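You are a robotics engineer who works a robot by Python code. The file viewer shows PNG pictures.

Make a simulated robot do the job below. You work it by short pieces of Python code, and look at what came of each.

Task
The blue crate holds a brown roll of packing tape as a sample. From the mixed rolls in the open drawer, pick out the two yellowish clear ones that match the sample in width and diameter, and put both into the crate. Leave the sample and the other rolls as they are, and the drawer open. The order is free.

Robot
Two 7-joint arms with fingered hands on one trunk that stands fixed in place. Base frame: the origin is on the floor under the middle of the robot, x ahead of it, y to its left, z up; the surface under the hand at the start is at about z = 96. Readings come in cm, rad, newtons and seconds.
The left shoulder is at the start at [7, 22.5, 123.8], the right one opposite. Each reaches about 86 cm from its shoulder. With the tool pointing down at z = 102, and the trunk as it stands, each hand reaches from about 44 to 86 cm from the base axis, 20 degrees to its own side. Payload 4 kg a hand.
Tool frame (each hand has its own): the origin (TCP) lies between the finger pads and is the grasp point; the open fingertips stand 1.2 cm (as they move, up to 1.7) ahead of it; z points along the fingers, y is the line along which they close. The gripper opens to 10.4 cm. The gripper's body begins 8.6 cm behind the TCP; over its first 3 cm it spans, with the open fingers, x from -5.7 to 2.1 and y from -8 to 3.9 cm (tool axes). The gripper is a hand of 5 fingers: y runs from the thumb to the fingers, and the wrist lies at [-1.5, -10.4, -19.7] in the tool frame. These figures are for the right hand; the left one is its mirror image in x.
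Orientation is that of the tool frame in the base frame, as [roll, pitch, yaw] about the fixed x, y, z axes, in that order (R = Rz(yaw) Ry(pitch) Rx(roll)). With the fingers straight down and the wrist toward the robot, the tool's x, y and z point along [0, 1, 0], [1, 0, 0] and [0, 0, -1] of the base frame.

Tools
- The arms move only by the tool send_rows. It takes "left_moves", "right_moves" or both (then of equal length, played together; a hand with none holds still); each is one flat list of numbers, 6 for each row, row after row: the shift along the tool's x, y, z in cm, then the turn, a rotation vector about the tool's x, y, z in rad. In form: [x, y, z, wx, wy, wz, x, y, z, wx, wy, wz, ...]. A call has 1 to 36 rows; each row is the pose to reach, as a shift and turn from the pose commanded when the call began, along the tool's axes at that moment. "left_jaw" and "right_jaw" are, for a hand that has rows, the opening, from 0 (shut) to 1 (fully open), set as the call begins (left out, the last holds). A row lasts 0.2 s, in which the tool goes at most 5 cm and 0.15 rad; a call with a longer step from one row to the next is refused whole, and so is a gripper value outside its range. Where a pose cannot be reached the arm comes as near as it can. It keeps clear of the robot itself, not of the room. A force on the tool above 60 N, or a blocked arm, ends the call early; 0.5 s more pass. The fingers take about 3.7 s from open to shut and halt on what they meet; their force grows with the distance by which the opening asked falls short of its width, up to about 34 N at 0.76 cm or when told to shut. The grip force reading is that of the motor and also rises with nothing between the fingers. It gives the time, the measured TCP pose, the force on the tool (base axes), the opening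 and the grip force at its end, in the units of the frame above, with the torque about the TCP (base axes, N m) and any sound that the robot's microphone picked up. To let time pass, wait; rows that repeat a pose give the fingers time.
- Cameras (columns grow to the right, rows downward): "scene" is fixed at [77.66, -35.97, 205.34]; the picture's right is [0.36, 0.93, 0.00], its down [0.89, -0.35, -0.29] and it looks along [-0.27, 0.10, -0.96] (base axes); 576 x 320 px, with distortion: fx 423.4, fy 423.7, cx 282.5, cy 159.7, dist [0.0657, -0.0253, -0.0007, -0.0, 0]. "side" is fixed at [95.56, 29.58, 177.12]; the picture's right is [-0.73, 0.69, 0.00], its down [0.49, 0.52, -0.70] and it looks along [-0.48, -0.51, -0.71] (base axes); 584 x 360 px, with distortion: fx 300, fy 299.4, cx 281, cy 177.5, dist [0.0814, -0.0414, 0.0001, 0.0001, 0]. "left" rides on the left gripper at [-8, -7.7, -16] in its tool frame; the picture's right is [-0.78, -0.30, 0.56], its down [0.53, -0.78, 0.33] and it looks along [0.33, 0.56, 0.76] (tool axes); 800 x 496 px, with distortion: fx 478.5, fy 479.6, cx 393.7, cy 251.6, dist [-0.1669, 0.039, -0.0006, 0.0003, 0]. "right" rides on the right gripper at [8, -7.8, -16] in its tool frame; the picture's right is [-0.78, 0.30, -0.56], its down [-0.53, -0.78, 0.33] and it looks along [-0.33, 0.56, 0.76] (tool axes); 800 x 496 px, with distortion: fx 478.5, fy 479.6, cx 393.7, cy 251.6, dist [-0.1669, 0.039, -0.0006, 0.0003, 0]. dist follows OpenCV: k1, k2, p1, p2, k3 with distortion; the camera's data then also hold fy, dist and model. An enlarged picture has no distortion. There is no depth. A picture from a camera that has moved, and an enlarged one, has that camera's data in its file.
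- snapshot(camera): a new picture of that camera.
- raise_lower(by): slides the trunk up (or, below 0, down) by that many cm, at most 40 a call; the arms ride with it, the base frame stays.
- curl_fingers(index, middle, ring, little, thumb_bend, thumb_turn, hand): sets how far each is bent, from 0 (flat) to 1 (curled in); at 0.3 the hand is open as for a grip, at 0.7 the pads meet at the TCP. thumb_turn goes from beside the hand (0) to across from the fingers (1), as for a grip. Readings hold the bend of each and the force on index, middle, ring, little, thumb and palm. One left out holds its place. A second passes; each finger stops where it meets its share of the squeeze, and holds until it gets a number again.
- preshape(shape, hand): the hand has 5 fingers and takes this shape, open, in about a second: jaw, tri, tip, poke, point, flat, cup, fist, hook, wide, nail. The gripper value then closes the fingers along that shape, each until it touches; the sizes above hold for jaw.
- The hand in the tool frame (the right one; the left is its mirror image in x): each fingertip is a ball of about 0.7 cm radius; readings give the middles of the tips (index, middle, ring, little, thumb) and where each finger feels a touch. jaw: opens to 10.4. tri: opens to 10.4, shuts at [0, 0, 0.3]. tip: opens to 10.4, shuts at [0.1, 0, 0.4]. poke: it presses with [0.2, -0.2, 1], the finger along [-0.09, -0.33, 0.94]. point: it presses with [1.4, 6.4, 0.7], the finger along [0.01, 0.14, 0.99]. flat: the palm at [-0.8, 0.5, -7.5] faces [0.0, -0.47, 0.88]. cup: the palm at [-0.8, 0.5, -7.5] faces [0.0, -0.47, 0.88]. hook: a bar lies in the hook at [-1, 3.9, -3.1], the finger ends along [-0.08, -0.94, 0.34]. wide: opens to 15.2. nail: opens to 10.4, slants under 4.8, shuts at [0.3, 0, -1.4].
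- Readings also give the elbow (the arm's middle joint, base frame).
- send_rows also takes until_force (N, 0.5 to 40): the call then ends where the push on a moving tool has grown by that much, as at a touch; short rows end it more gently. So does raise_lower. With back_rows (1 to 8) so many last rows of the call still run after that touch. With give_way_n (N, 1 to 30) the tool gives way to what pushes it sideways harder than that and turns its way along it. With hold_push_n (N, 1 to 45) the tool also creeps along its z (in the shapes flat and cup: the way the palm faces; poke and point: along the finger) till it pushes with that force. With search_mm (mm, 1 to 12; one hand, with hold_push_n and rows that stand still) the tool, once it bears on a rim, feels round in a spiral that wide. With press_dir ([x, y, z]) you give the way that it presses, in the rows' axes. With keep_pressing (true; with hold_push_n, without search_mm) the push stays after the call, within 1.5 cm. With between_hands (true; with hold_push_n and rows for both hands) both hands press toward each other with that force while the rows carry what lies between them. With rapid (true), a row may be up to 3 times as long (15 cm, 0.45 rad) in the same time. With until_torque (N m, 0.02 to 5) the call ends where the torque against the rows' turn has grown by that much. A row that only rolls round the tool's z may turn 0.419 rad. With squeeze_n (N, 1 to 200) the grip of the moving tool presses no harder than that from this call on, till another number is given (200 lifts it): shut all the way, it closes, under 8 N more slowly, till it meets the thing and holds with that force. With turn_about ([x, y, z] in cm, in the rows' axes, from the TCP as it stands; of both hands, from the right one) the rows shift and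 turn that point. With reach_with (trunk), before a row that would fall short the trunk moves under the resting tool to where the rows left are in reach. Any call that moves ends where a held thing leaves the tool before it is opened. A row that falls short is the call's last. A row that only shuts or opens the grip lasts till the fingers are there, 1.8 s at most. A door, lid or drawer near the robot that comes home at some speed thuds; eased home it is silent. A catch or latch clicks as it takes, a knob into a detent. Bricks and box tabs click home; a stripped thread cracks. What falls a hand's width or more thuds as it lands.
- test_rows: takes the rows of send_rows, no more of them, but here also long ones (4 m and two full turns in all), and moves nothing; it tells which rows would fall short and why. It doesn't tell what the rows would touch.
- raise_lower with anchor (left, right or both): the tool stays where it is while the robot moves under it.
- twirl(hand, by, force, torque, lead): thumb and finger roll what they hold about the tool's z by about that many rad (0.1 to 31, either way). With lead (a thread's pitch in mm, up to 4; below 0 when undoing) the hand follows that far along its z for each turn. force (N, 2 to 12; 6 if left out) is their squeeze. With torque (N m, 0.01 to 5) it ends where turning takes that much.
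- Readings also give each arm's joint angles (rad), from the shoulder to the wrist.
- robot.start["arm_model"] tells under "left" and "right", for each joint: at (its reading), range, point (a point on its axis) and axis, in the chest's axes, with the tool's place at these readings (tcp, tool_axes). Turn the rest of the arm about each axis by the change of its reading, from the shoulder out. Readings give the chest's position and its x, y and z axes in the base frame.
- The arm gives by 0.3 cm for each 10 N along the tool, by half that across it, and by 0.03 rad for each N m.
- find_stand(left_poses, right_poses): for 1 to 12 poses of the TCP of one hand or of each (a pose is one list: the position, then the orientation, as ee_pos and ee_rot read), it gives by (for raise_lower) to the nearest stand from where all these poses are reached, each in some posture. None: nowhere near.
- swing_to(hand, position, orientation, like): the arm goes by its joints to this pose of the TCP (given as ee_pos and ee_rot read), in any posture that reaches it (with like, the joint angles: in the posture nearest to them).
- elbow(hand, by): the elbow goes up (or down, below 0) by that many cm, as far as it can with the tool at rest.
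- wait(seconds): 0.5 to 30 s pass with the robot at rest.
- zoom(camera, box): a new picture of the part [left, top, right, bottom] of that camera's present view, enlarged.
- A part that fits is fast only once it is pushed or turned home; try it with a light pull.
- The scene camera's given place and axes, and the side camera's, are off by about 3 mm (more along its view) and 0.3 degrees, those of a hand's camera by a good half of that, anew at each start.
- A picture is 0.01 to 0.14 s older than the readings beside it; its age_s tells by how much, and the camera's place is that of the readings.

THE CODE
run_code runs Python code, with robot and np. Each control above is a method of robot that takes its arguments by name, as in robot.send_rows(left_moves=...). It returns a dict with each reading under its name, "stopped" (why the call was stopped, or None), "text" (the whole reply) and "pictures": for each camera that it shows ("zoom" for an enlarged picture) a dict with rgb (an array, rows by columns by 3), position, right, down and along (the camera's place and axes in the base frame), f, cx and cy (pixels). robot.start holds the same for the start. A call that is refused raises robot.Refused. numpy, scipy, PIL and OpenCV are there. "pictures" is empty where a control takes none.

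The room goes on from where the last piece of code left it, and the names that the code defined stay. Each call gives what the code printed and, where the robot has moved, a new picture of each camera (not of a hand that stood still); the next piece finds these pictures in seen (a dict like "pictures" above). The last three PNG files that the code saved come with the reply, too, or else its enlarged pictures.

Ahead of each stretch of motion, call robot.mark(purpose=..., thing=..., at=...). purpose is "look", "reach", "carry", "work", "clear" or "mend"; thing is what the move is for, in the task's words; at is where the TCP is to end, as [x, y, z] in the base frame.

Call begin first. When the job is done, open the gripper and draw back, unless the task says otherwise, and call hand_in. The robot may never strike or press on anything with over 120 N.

Request:
begin()

```text
The code runs in /workdir/runs/start0.
time_s: 0.0
left_ee_pos: [55.09, -0.28, 141.46]
left_ee_rot: [3.14, 0.001, 1.572]
left_wrist_force: [-0.4, 0.0, 0.0]
left_moment: [-0.01, -0.01, -0.02]
left_gripper_width: 10.35
left_finger_force: 0.1
left_shape: jaw
left_bend: [0.3, 0.3, 0.3, 0.3, 0.3, 0.97]
left_finger forces: [0.0, 0.1, 0.0, 0.1, 0.0, 0.1]
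left_fingertips: [[-0.62, 5.81, 0.31], [1.13, 5.95, 0.42], [2.83, 6.07, 0.08], [4.3, 5.73, -1.95], [-0.05, -5.93, 0.22]]
left_joint angles: [2.054, 0.045, -0.983, 1.072, 1.119, -1.981, 0.883]
left_elbow: [35.57, 22.25, 139.99]
right_ee_pos: [40.54, -29.15, 141.78]
right_ee_rot: [3.14, 0.0, 1.567]
right_wrist_force: [0.2, 0.0, 0.6]
right_moment: [-0.03, 0.01, -0.01]
right_gripper_width: 10.36
right_finger_force: 0.2
right_shape: jaw
right_bend: [0.3, 0.3, 0.3, 0.3, 0.3, 0.97]
right_finger forces: [0.0, 0.0, 0.0, 0.0, 0.1, 0.1]
right_fingertips: [[0.54, 5.82, 0.32], [-1.14, 5.85, 0.35], [-2.82, 5.88, 0.01], [-4.32, 5.73, -1.96], [0.01, -5.84, 0.16]]
right_joint angles: [0.042, 2.3, 0.728, 1.716, -0.997, 1.477, -2.559]
right_elbow: [7.45, -46.07, 146.98]
trunk travel left (down, up): [-73.3, 20.7]
chest position: [0.1, -0.06, 123.76]
chest axes: [[1.0, 0.0, -0.0002], [0.0, 1.0, 0.0001], [0.0002, -0.0001, 1.0]]
at 0 s; pictures: scene, right, left, side
```

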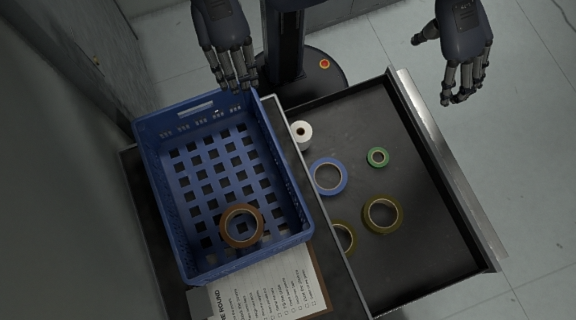

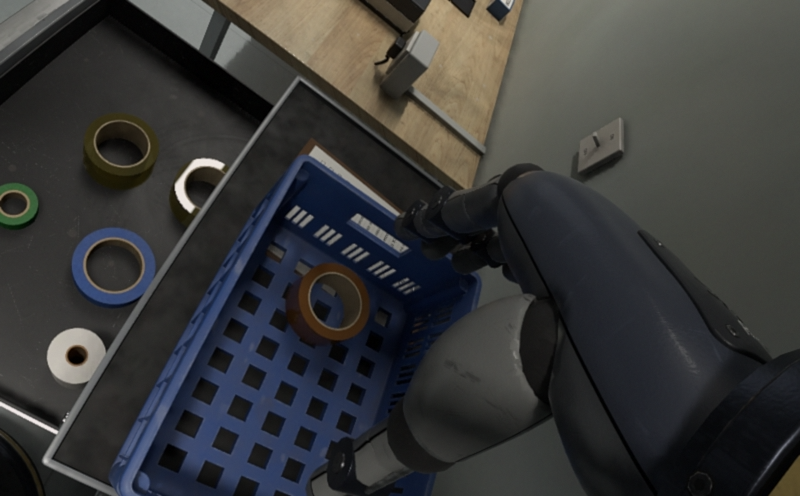

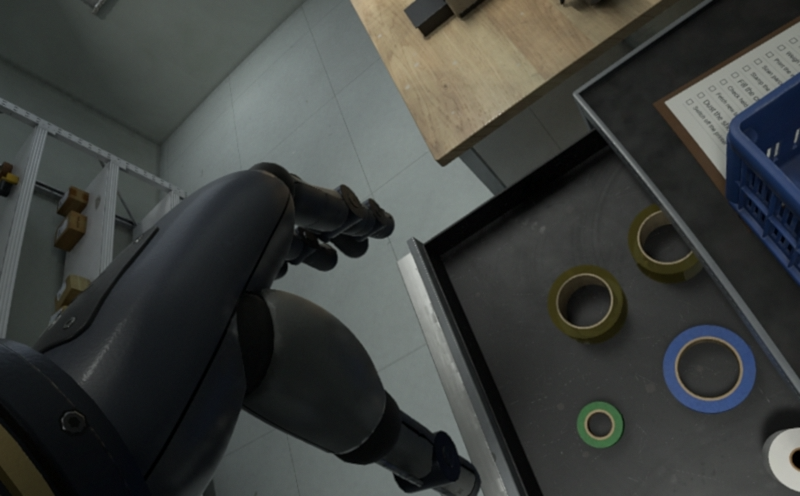

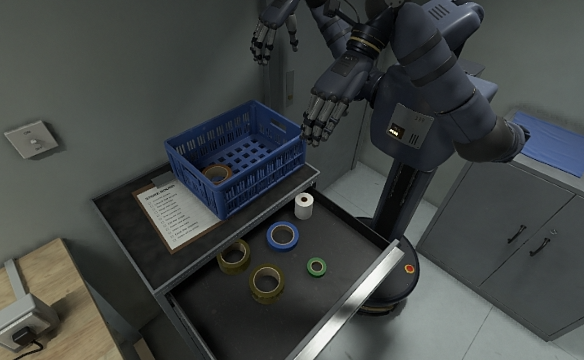

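```python
import pprint
from PIL import Image
s=robot.start
for k,v in s.items():
    if k not in('pictures','text'): print(k, v)
for k,p in s['pictures'].items():
    print(k,{a:b for a,b in p.items() if a!='rgb'})
z1=robot.zoom(camera='side',box=[190,170,370,320])
z2=robot.zoom(camera='scene',box=[200,100,420,280])
z3=robot.zoom(camera='left',box=[520,160,800,496])
```

```text
stopped None
time_s 0.0
left_ee_pos [55.09, -0.28, 141.46]
left_ee_rot [3.14, 0.001, 1.572]
left_wrist_force [-0.4, 0.0, 0.0]
left_moment [-0.01, -0.01, -0.02]
left_gripper_width 10.35
left_finger_force 0.1
left_shape jaw
left_bend [0.3, 0.3, 0.3, 0.3, 0.3, 0.97]
left_finger forces [0.0, 0.1, 0.0, 0.1, 0.0, 0.1]
left_fingertips [[-0.62, 5.81, 0.31], [1.13, 5.95, 0.42], [2.83, 6.07, 0.08], [4.3, 5.73, -1.95], [-0.05, -5.93, 0.22]]
left_joint angles [2.054, 0.045, -0.983, 1.072, 1.119, -1.981, 0.883]
left_elbow [35.57, 22.25, 139.99]
right_ee_pos [40.54, -29.15, 141.78]
right_ee_rot [3.14, 0.0, 1.567]
right_wrist_force [0.2, 0.0, 0.6]
right_moment [-0.03, 0.01, -0.01]
right_gripper_width 10.36
right_finger_force 0.2
right_shape jaw
right_bend [0.3, 0.3, 0.3, 0.3, 0.3, 0.97]
right_finger forces [0.0, 0.0, 0.0, 0.0, 0.1, 0.1]
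right_fingertips [[0.54, 5.82, 0.32], [-1.14, 5.85, 0.35], [-2.82, 5.88, 0.01], [-4.32, 5.73, -1.96], [0.01, -5.84, 0.16]]
right_joint angles [0.042, 2.3, 0.728, 1.716, -0.997, 1.477, -2.559]
right_elbow [7.45, -46.07, 146.98]
trunk travel left (down, up) [-73.3, 20.7]
chest position [0.1, -0.06, 123.76]
chest axes [[1.0, 0.0, -0.0002], [0.0, 1.0, 0.0001], [0.0002, -0.0001, 1.0]]
arm_model {'left': {'at': [2.05408, 0.04538, -0.98227, 1.07146, 1.11841, -1.9806, 0.88226], 'range': [[-1.15192, 2.96706], [-0.40143, 2.56563], [-2.56563, 2.56563], [0.03491, 2.51327], [-2.86234, 2.86234], [-2.00713, 2.00713], [-3.00197, 3.00197]], 'point': [[6.98, 15.52, 0.01], [6.98, 22.52, 0.0], [15.74, 22.97, 4.6], [35.72, 22.35, 16.35], [39.73, 16.21, 23.31], [44.51, 1.29, 37.42], [47.81, 1.29, 33.03]], 'axis': [[0.0, -1.0, 0.0001], [-0.4648, 0.0001, 0.8854], [-0.8845, -0.0454, -0.4643], [0.4089, -0.5546, -0.7247], [-0.2264, 0.7077, -0.6693], [-0.6163, -0.6362, -0.4641], [-0.6015, 0.0, 0.7988]], 'slides': [False, False, False, False, False, False, False], 'tcp': [54.94, -0.21, 17.69], 'tool_axes': [[-0.0009, 1.0, -0.0006], [1.0, 0.0009, -0.0003], [-0.0003, -0.0006, -1.0]]}, 'right': {'at': [0.04276, 2.30069, 0.72745, 1.71531, -0.99693, 1.47602, -2.55935], 'range': [[-1.15192, 2.96706], [-0.40143, 2.56563], [-2.56563, 2.56563], [0.03491, 2.51327], [-2.86234, 2.86234], [-2.00713, 2.00713], [-3.00197, 3.00197]], 'point': [[6.98, -15.48, 0.01], [6.98, -22.48, 0.01], [6.7, -29.86, 6.61], [7.49, -46.19, 23.05], [14.8, -42.11, 28.74], [30.0, -30.6, 37.72], [33.32, -30.6, 33.33]], 'axis': [[0.0, -1.0, 0.0001], [-0.9991, 0.0, -0.0429], [-0.0286, -0.7452, 0.6663], [-0.6882, 0.4981, 0.5275], [0.7215, 0.5462, 0.4256], [-0.4376, 0.836, -0.3311], [0.6025, -0.0007, -0.7981]], 'slides': [False, False, False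, False, False, False, False], 'tcp': [40.47, -29.11, 18.0], 'tool_axes': [[0.0015, 1.0, 0.0003], [1.0, -0.0015, 0.0008], [0.0008, 0.0003, -1.0]]}}
scene {'position': array([ 77.66, -35.97, 205.34]), 'right': array([0.3643, 0.9313, 0.    ]), 'down': array([ 0.8925, -0.3491, -0.2857]), 'along': array([-0.2661,  0.1041, -0.9583]), 'f': 423.4, 'cx': 282.5, 'cy': 159.7, 'fy': 423.7, 'dist': array([ 0.0657, -0.0253, -0.0007, -0.    ,  0.    ]), 'model': 'radial', 'age_s': 0.081}
right {'position': array([ 32.64, -21.21, 157.78]), 'right': array([ 0.2951, -0.7773,  0.5557]), 'down': array([-0.7777, -0.5332, -0.3329]), 'along': array([ 0.555 , -0.3339, -0.7619]), 'f': 478.5, 'cx': 393.7, 'cy': 251.6, 'fy': 479.6, 'dist': array([-0.1669,  0.039 , -0.0006,  0.0003,  0.    ]), 'model': 'radial', 'age_s': 0.094}
left {'position': array([ 47.32,  -8.19, 157.4 ]), 'right': array([-0.2946, -0.7767, -0.5568]), 'down': array([-0.7781,  0.5331, -0.3321]), 'along': array([ 0.5548,  0.3355, -0.7613]), 'f': 478.5, 'cx': 393.7, 'cy': 251.6, 'fy': 479.6, 'dist': array([-0.1669,  0.039 , -0.0006,  0.0003,  0.    ]), 'model': 'radial', 'age_s': 0.09}
side {'position': array([ 95.56,  29.58, 177.12]), 'right': array([-0.7278,  0.6858,  0.    ]), 'down': array([ 0.4902,  0.5202, -0.6994]), 'along': array([-0.4797, -0.509 , -0.7147]), 'f': 300.0, 'cx': 281.0, 'cy': 177.5, 'fy': 299.4, 'dist': array([ 0.0814, -0.0414,  0.0001,  0.0001,  0.    ]), 'model': 'radial', 'age_s': 0.07}
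at 0 s; pictures: 002_zoom.png, 003_zoom.png, 004_zoom.png
```

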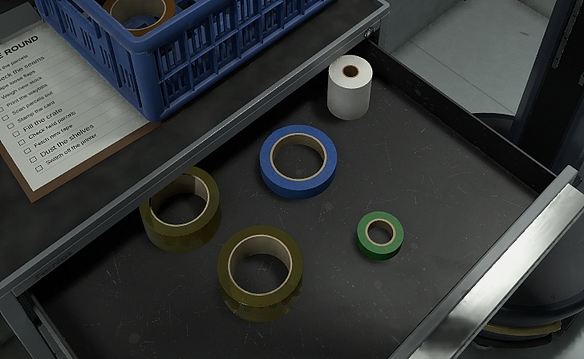

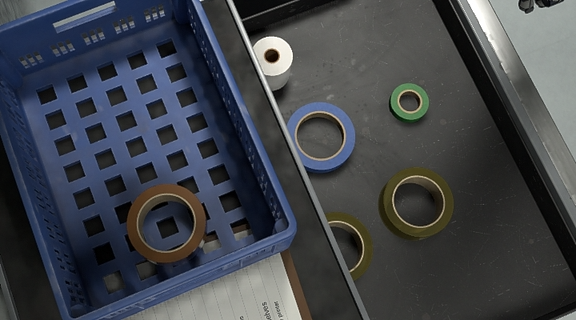

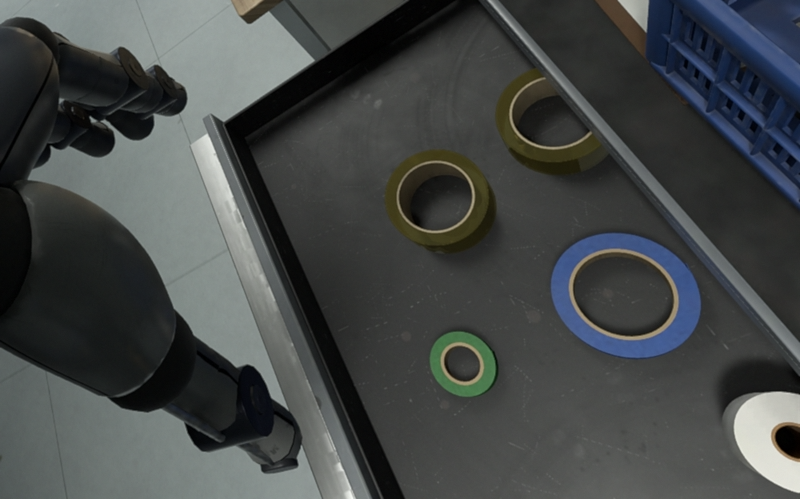

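```python
import cv2
def cam_info(p): return {a:b for a,b in p.items() if a!='rgb'}
print(z1.keys()); print(cam_info(z1['pictures']['zoom']), z1['pictures']['zoom']['rgb'].shape)
def ray(p,u,v):
    f=p['f'];fy=p.get('fy',f)
    K=np.array([[f,0,p['cx']],[0,fy,p['cy']],[0,0,1.]])
    d=np.array(p.get('dist',np.zeros(5)),float)
    n=cv2.undistortPointsIter(np.array([[[u,v]]],float),K,d,None,None,(cv2.TERM_CRITERIA_COUNT|cv2.TERM_CRITERIA_EPS,50,1e-9))[0,0]
    r=n[0]*np.array(p['right'])+n[1]*np.array(p['down'])+np.array(p['along'])
    return np.array(p['position'],float), r/np.linalg.norm(r)
def proj(p,P):
    P=np.atleast_2d(np.array(P,float))-np.array(p['position'])
    R=np.array([p['right'],p['down'],p['along']])
    c=P@R.T
    f=p['f'];fy=p.get('fy',f)
    K=np.array([[f,0,p['cx']],[0,fy,p['cy']],[0,0,1.]])
    d=np.array(p.get('dist',np.zeros(5)),float)
    return cv2.projectPoints(c,np.zeros(3),np.zeros(3),K,d)[0][:,0]
def onz(p,u,v,z):
    o,r=ray(p,u,v); return o+r*(z-o[2])/r[2]
def tri(obs):
    A=np.zeros((3,3));b=np.zeros(3);L=[]
    for p,u,v in obs:
        o,r=ray(p,u,v);M=np.eye(3)-np.outer(r,r);A+=M;b+=M@o;L.append((o,M))
    X=np.linalg.solve(A,b)
    return X,[round(float(np.linalg.norm(M@(X-o))),2) for o,M in L]
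Z={}
def zm(name,cam,box):
    r=robot.zoom(camera=cam,box=box)['pictures']['zoom'];Z[name]=r;return r
zm('side_y','side',[205,230,305,310])
zm('scene_y','scene',[315,185,415,265])
zm('left_y','left',[535,190,725,350])
```

```text
dict_keys(['stopped', 'text', '2.43 times; it has an f, cx and cy of its own', 'pictures'])
{'position': array([ 95.56,  29.58, 177.12]), 'right': array([-0.7278,  0.6858,  0.    ]), 'down': array([ 0.4902,  0.5202, -0.6994]), 'along': array([-0.4797, -0.509 , -0.7147]), 'f': 728.0, 'cx': 294.4, 'cy': 18.2, 'age_s': 0.07} (359, 584, 3)
at 0 s; pictures: 005_zoom.png, 006_zoom.png, 007_zoom.png
```

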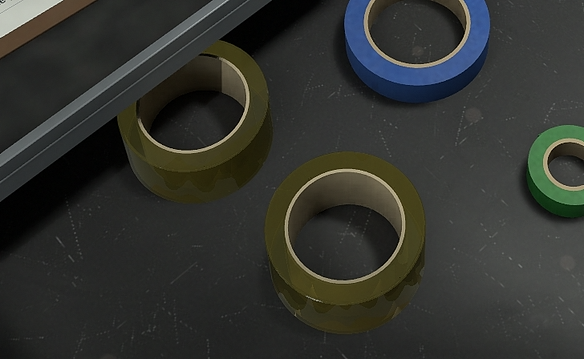

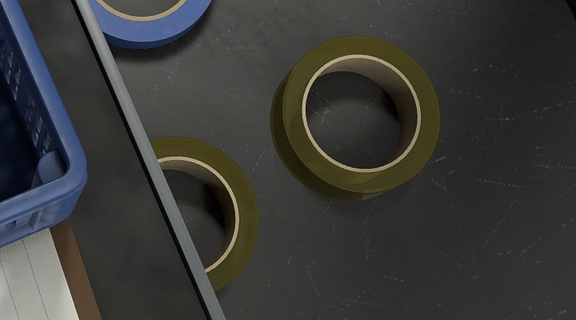

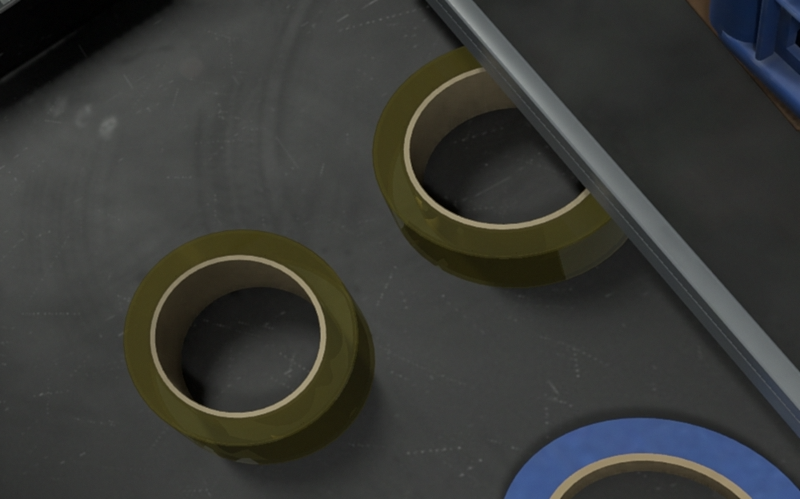

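```python
zm('scene_s','scene',[200,190,290,260])
zm('right_s','right',[270,245,390,360])
zm('right_y','right',[70,100,260,250])
print(tri([(Z['side_y'],345,226.5),(Z['scene_y'],361,113.5),(Z['left_y'],238.5,336)]))
print(tri([(Z['side_y'],193,104),(Z['left_y'],502,147)]))
```

```text
(array([70.08664252, -3.55237053, 90.60541947]), [0.12, 0.19, 0.11])
(array([ 72.01044204, -17.56799275,  90.79834273]), [0.14, 0.14])
at 0 s; pictures: 008_zoom.png, 009_zoom.png, 010_zoom.png
```

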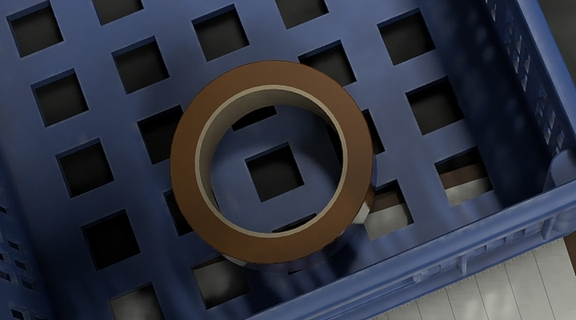

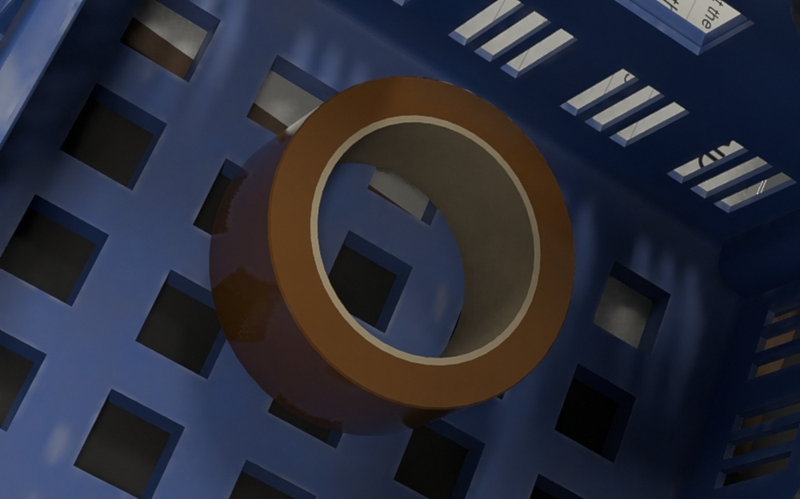

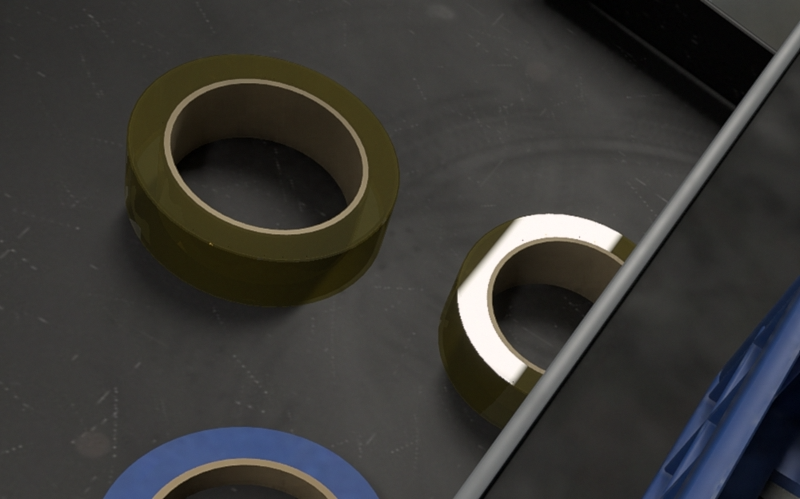

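```python
from scipy.optimize import least_squares
def circ(c,r,z,n=120):
    t=np.linspace(0,2*np.pi,n);return np.c_[c[0]+r*np.cos(t),c[1]+r*np.sin(t),np.full(n,z)]
def over(p,curves,scale=1,col=(255,0,0)):
    im=np.ascontiguousarray(p['rgb']).copy()
    im=np.clip((im/255.)**0.7*255,0,255).astype(np.uint8)
    if scale!=1: im=cv2.resize(im,None,fx=scale,fy=scale,interpolation=cv2.INTER_CUBIC)
    for C in curves:
        uv=(proj(p,C)+0.5)*scale-0.5
        for u,v in uv:
            if abs(u)<5000 and abs(v)<5000: cv2.circle(im,(int(round(u)),int(round(v))),1,col,-1)
    return im
def fitc(p,pts,z):
    P=np.array([onz(p,u,v,z) for u,v in pts])[:,:2]
    r=least_squares(lambda x:np.linalg.norm(P-x[:2],axis=1)-x[2],[*P.mean(0),4]);return r.x.round(2),np.abs(r.fun).max().round(2)
S,_=tri([(Z['scene_s'],271.5,161),(Z['right_s'],425,240.5)]);print(S,_)
print('sample outer',fitc(Z['scene_s'],[(171,165),(272,60),(373,160),(272,263)],S[2]),fitc(Z['right_s'],[(269,220),(410,76),(575,260),(435,408)],S[2]))
print('A outer',fitc(Z['scene_y'],[(283,113),(360,36),(440,115),(362,193)],90.7),fitc(Z['left_y'],[(124,340),(238,229),(357,335),(238,446)],90.7),fitc(Z['side_y'],[(265,227),(345,151),(425,227),(345,305)],90.7))
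print('B outer',fitc(Z['scene_y'],[(180,138),(258,220),(234,275),(235,161)],90.7),fitc(Z['left_y'],[(373,150),(460,47),(500,256),(610,218)],90.7),fitc(Z['side_y'],[(118,118),(190,172),(269,100),(225,41)],90.7))
A=np.array([70.09,-3.55]);B=np.array([72.01,-17.57])
cs=[circ(c,r,z) for c in(A,B) for r,z in((5.3,90.7),(3.8,90.7),(5.3,85.9),(3.8,85.9))]
Image.fromarray(over(Z['side_y'],cs,2)).save('a.png')
Image.fromarray(over(Z['right_y'],cs,1.5)).save('b.png')
Image.fromarray(over(Z['right_s'],[circ(S,r,z) for r,z in((5.3,S[2]),(3.8,S[2]),(5.3,S[2]-4.8),(3.8,S[2]-4.8))],1.5)).save('c.png')
```

```text
[ 60.79957156 -40.07676453 102.1197647 ] [0.01, 0.01]
sample outer (array([ 60.76, -40.03,   5.36]), np.float64(0.01)) (array([ 60.95, -40.16,   5.39]), np.float64(0.0))
A outer (array([69.92, -3.61,  5.34]), np.float64(0.02)) (array([70.26, -3.38,  5.29]), np.float64(0.02)) (array([70.16, -3.62,  5.33]), np.float64(0.03))
B outer (array([ 71.7 , -17.68,   5.14]), np.float64(0.03)) (array([ 72.04, -17.57,   5.26]), np.float64(0.02)) (array([ 71.92, -17.83,   5.35]), np.float64(0.02))
at 0 s; pictures: a.png, b.png, c.png
```

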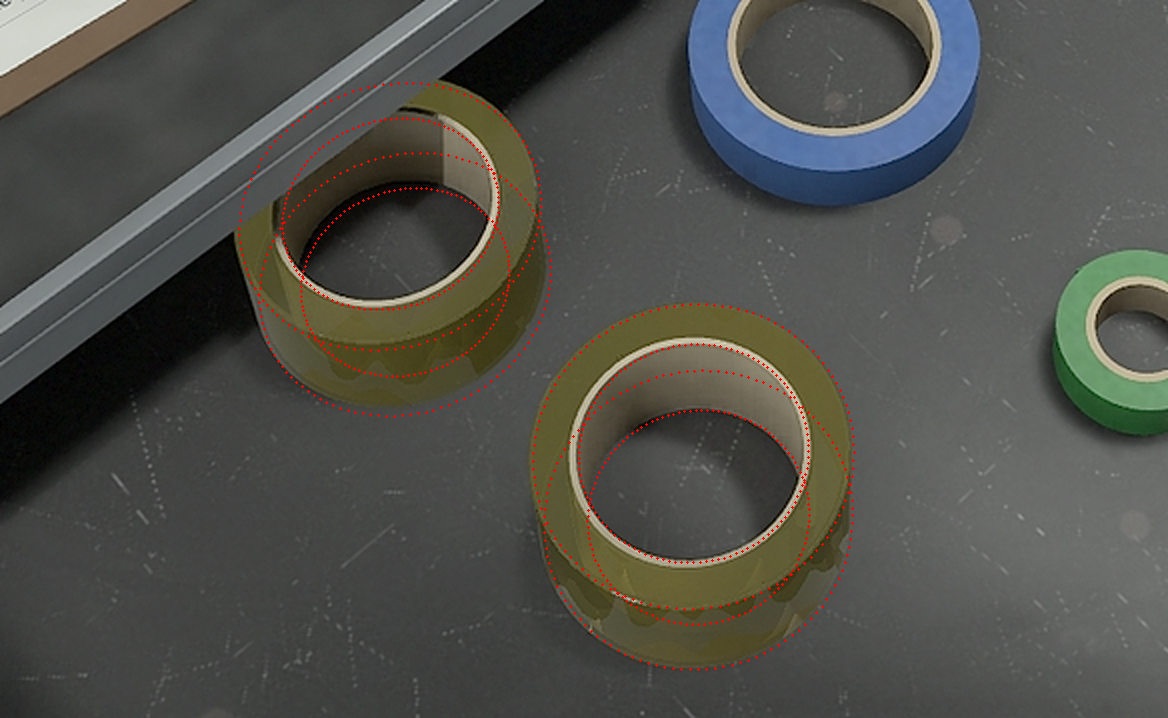

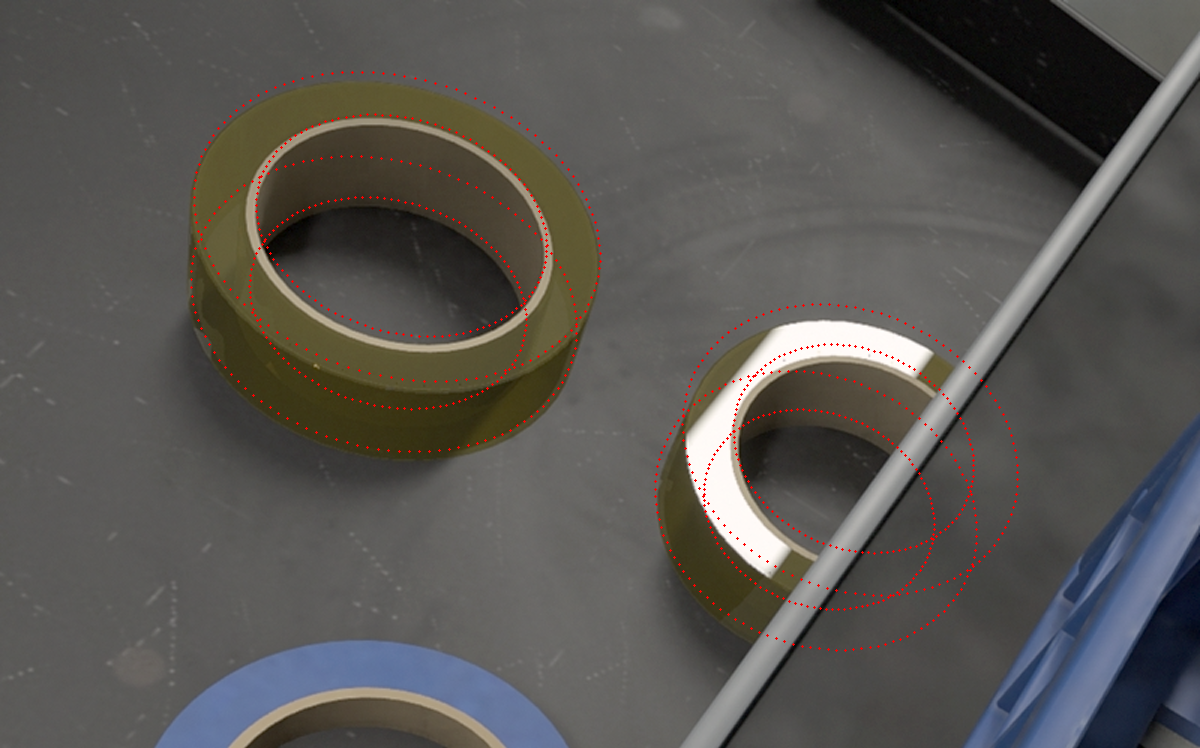

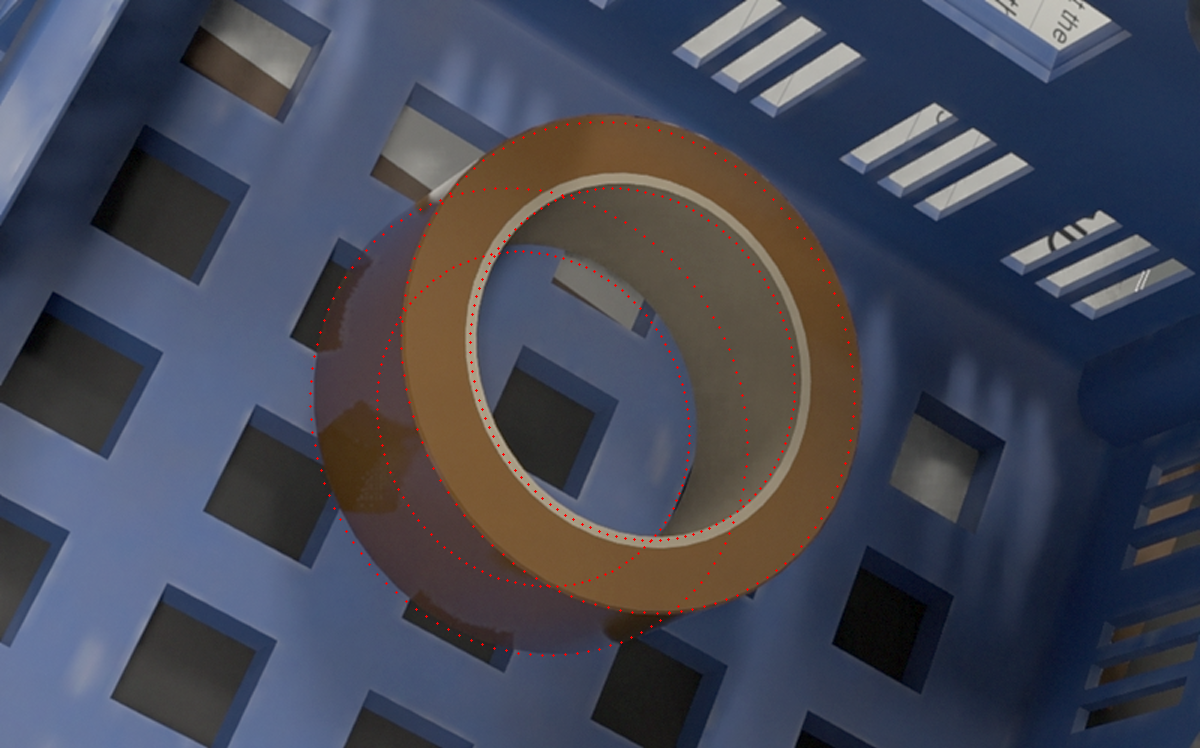

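```python
P0=robot.start['pictures']
def up(p,sc,name,g=0.7):
    im=np.clip((p['rgb']/255.)**g*255,0,255).astype(np.uint8)
    Image.fromarray(cv2.resize(im,None,fx=sc,fy=sc,interpolation=cv2.INTER_CUBIC)).save(name)
zm('side_all','side',[80,90,420,360]);zm('scene_all','scene',[110,55,520,320])
up(Z['side_all'],2.5,'a.png');up(Z['scene_all'],2.5,'b.png');up(P0['right'],2,'c.png')
for k in('side_all','scene_all'):print(Z[k]['rgb'].shape)
```

```text
(359, 584, 3)
(320, 576, 3)
at 0 s; pictures: a.png, b.png, c.png
```

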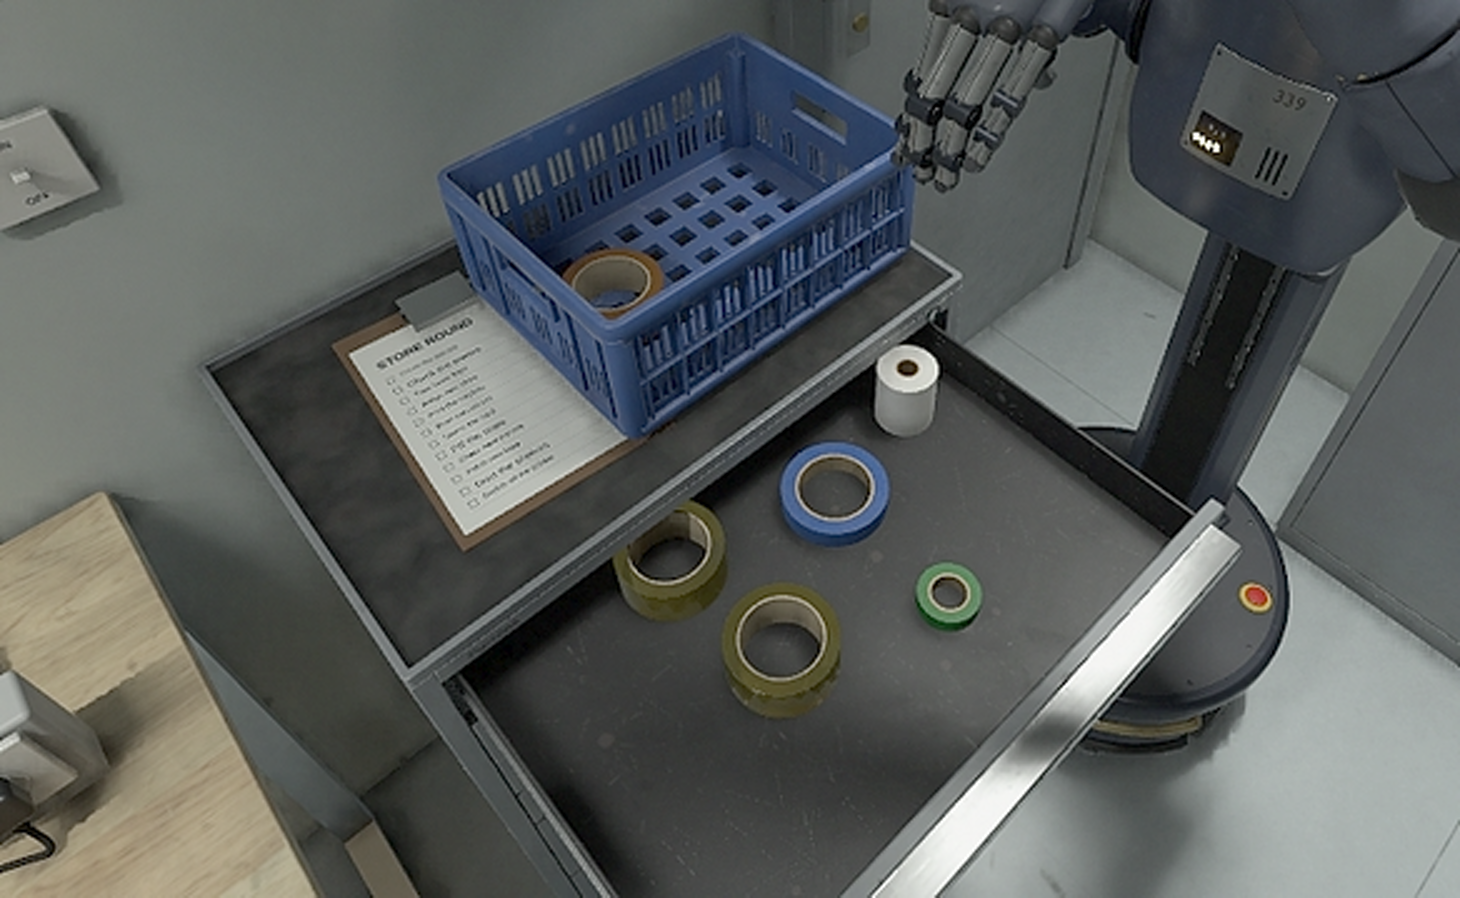

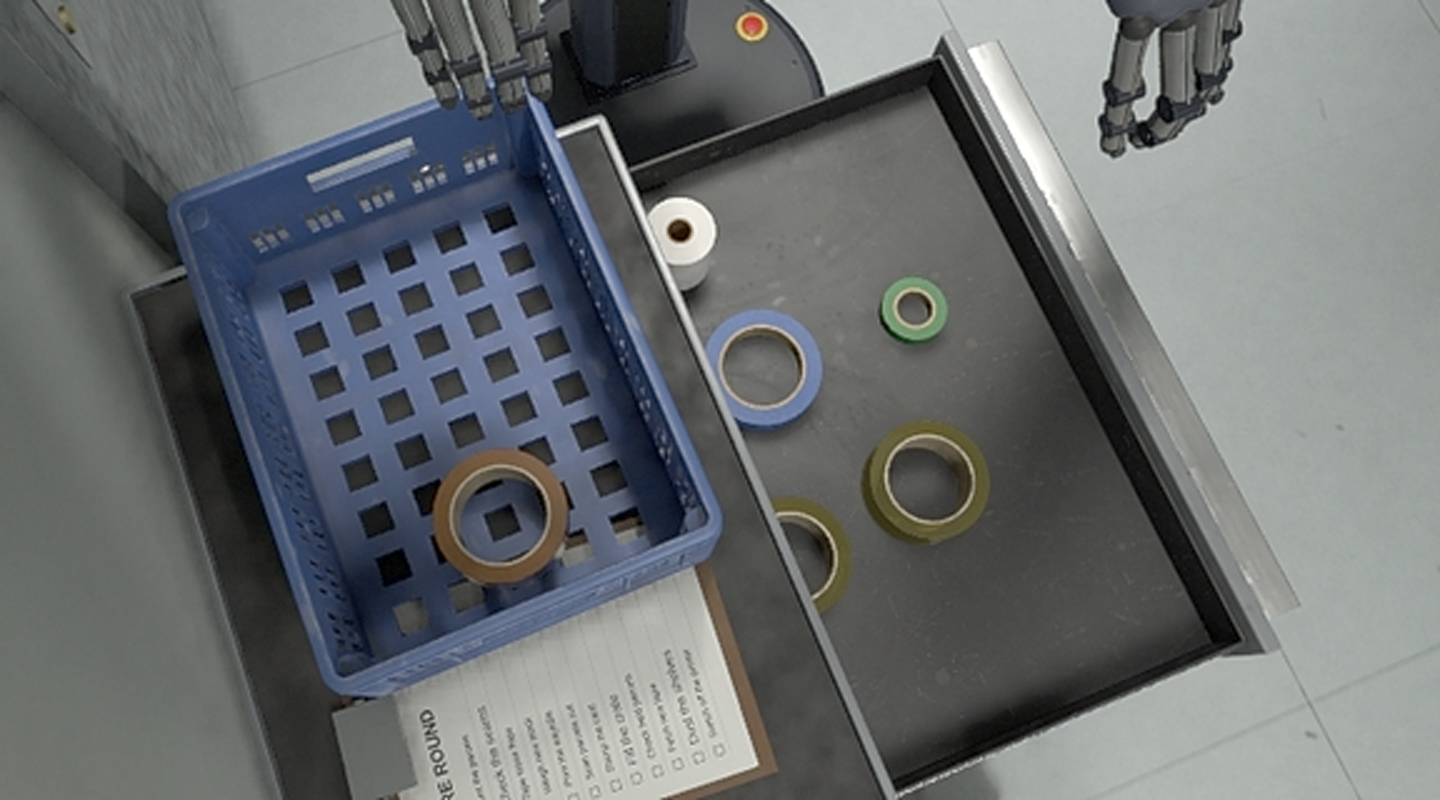

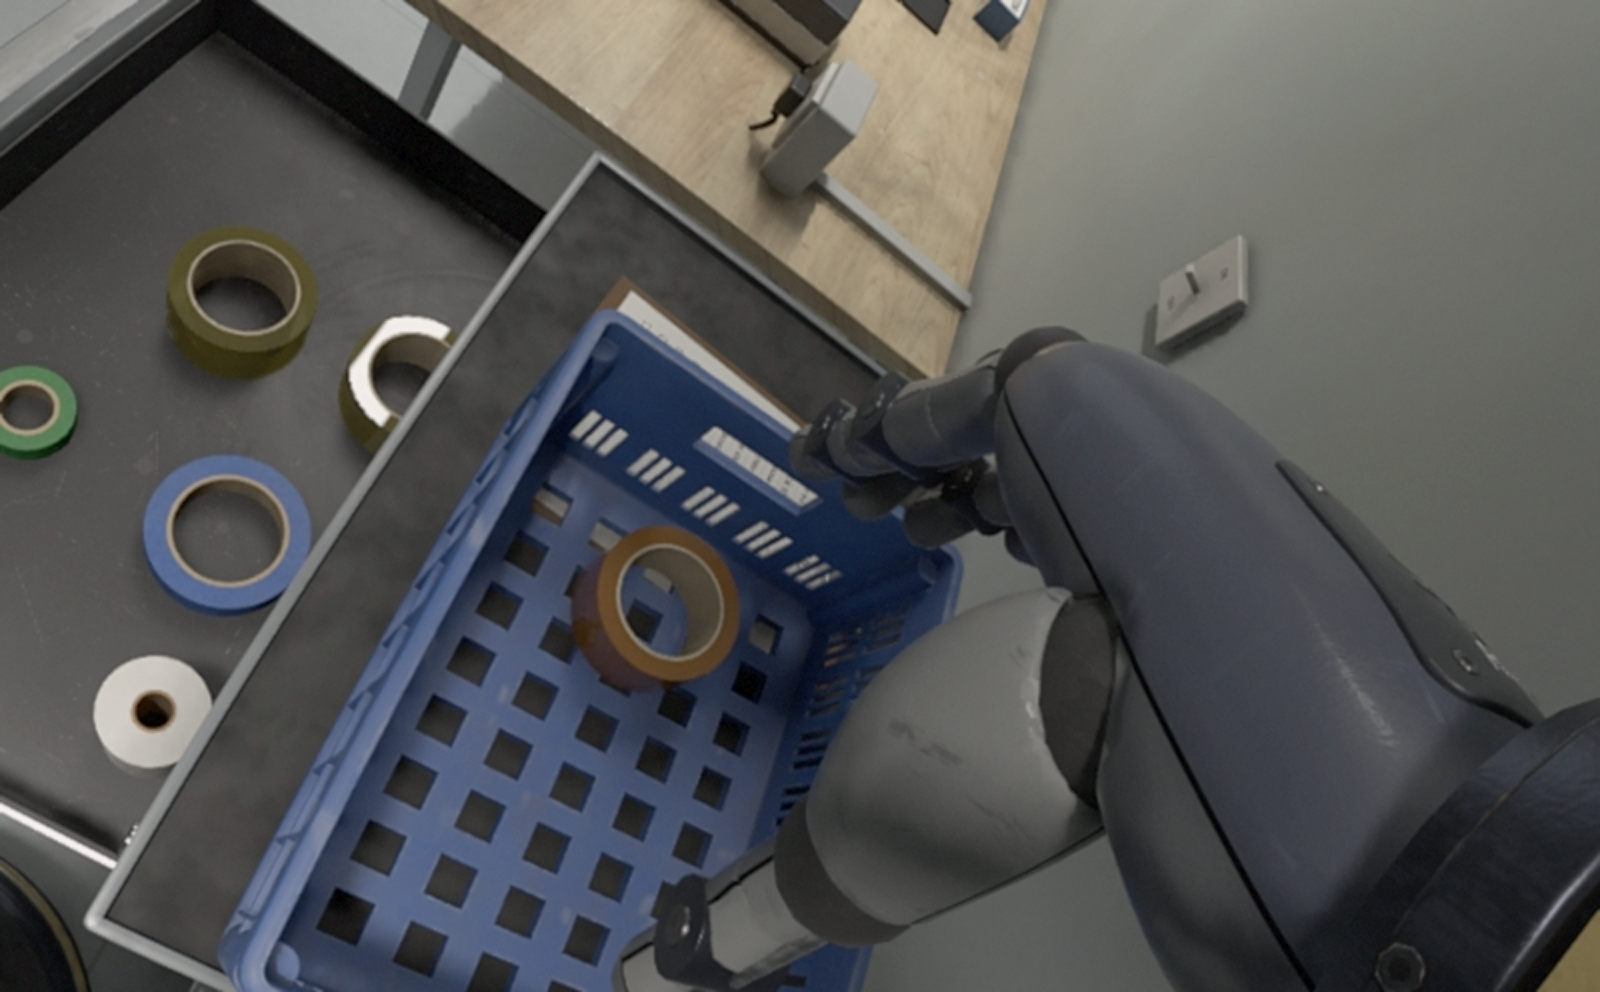

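```python
np.set_printoptions(precision=2,suppress=True)
def sd(u,v):return (Z['side_all'],(u+.5)/2.5-.5,(v+.5)/2.5-.5)
def sc(u,v):return (Z['scene_all'],(u+.5)/2.5-.5,(v+.5)/2.5-.5)
def rt(u,v):return (P0['right'],(u+.5)/2-.5,(v+.5)/2-.5)
def lf(u,v):return (P0['left'],u,v)
T={'cart near-left':[sd(960,273),sc(603,118),rt(91,921)],
'cart far-left':[sd(408,678),rt(598,156),lf(575,94)],
'crate far-left':[sd(612,334),sc(715,532),rt(605,316)],
'crate far-right':[sd(443,176),sc(335,689),rt(955,552)],
'crate near-right':[sd(738,36),sc(172,200)],
'white':[sd(908,368),sc(680,230),rt(154,709)],
'blue':[sd(834,486),sc(763,367),rt(228,531),lf(709,368)],
'green':[sd(949,592),sc(914,309),rt(27,407),lf(599,424)],
'drawer near front top':[sd(1213,501),sc(948,34)],
}
for k,o in T.items():print(k,*tri(o))
print('edge',onz(*sc(603,118),97.3),onz(*sc(893,790),97.3),onz(*sd(408,680),97.3),onz(*sd(962,275),97.3))
print('cart other',onz(*sd(203,368),97.3),onz(*sc(126,293),97.3))
print('drawer floor',onz(*sc(928,85),85.9),onz(*sc(1212,640),85.9))
for u,v in [(297,296),(499,217),(410,615),(605,478),(430,342)]:print('hole',onz(*sc(u,v),97.3))
zm('side_e','side',[190,215,270,275]);up(Z['side_e'],2,'a.png')
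zm('side_c','side',[140,265,200,315]);up(Z['side_c'],2,'b.png')
```

```text
cart near-left [ 29.41 -19.27  97.93] [0.1, 0.01, 0.11]
cart far-left [ 96.2  -19.15  97.11] [0.12, 0.18, 0.25]
crate far-left [ 69.17 -25.66 112.73] [0.06, 0.11, 0.09]
crate far-right [ 69.6  -53.95 113.45] [0.18, 0.27, 0.32]
crate near-right [ 30.51 -55.11 112.61] [0.16, 0.16]
white [ 40.84 -16.01  93.75] [0.15, 0.17, 0.14]
blue [ 54.54 -12.96  88.4 ] [0.26, 0.13, 0.3, 0.39]
green [54.56  2.88 87.94] [0.12, 0.29, 0.24, 0.47]
drawer near front top [31.56 15.58 93.69] [0.18, 0.18]
edge [ 29.14 -19.18  97.3 ] [ 91.62 -18.74  97.3 ] [ 96.27 -19.02  97.3 ] [ 29.03 -19.37  97.3 ]
cart other [ 96.09 -63.82  97.3 ] [ 29.57 -64.37  97.3 ]
drawer floor [32.69 14.88 85.9 ] [92.   15.17 85.9 ]
hole [ 35.32 -50.42  97.3 ]
hole [ 34.8  -31.36  97.3 ]
hole [ 64.94 -49.93  97.3 ]
hole [ 60.23 -30.98  97.3 ]
hole [ 43.56 -40.88  97.3 ]
at 0 s; pictures: a.png, b.png
```

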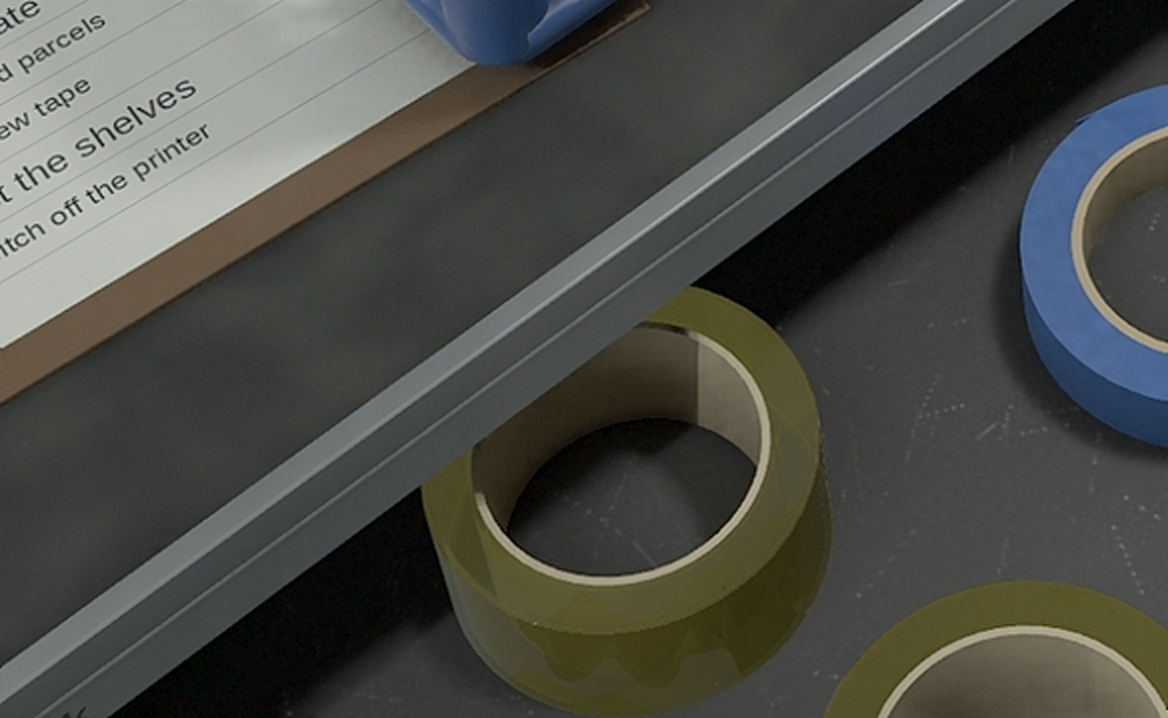

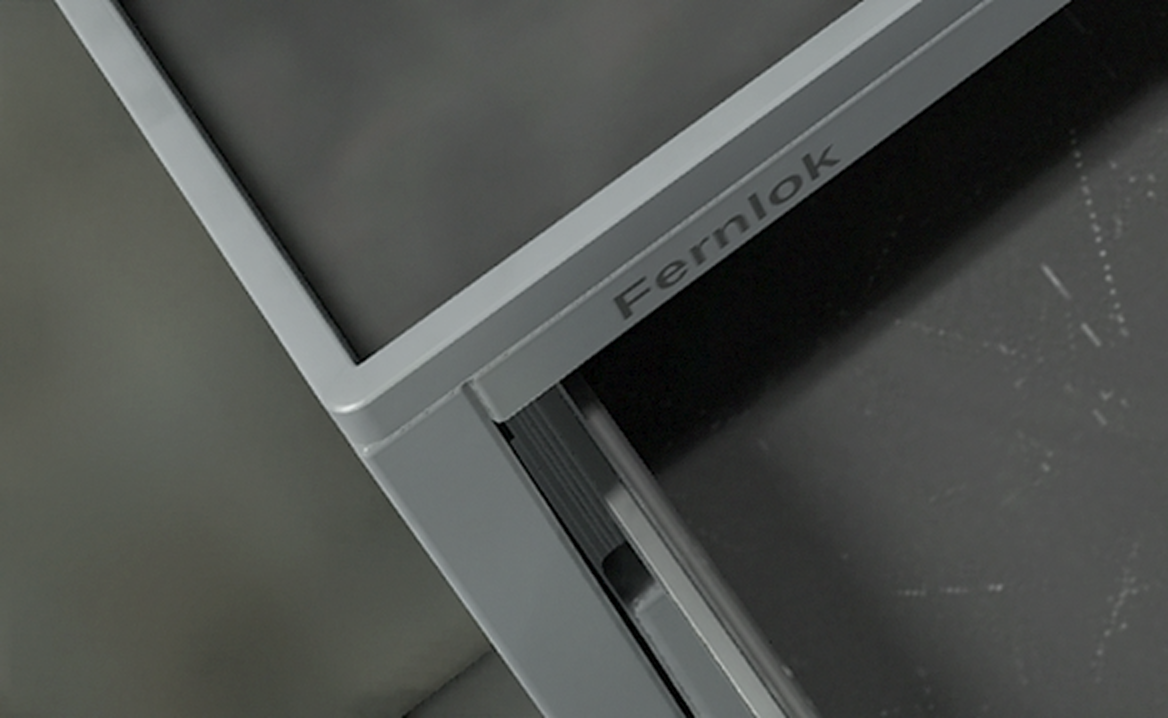

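```python
print('switch',tri([sd(22,178),rt(1192,279)]))
zm('side_h','side',[235,0,415,155]);up(Z['side_h'],2.5,'a.png',0.55)
zm('scene_hl','scene',[395,0,515,115]);up(Z['scene_hl'],2.5,'b.png',0.55)
zm('side_hr','side',[240,0,310,70]);up(Z['side_hr'],2.5,'c.png',0.55)
```

```text
switch (array([ 99.13, -62.71, 124.6 ]), [0.03, 0.03])
at 0 s; pictures: a.png, b.png, c.png
```

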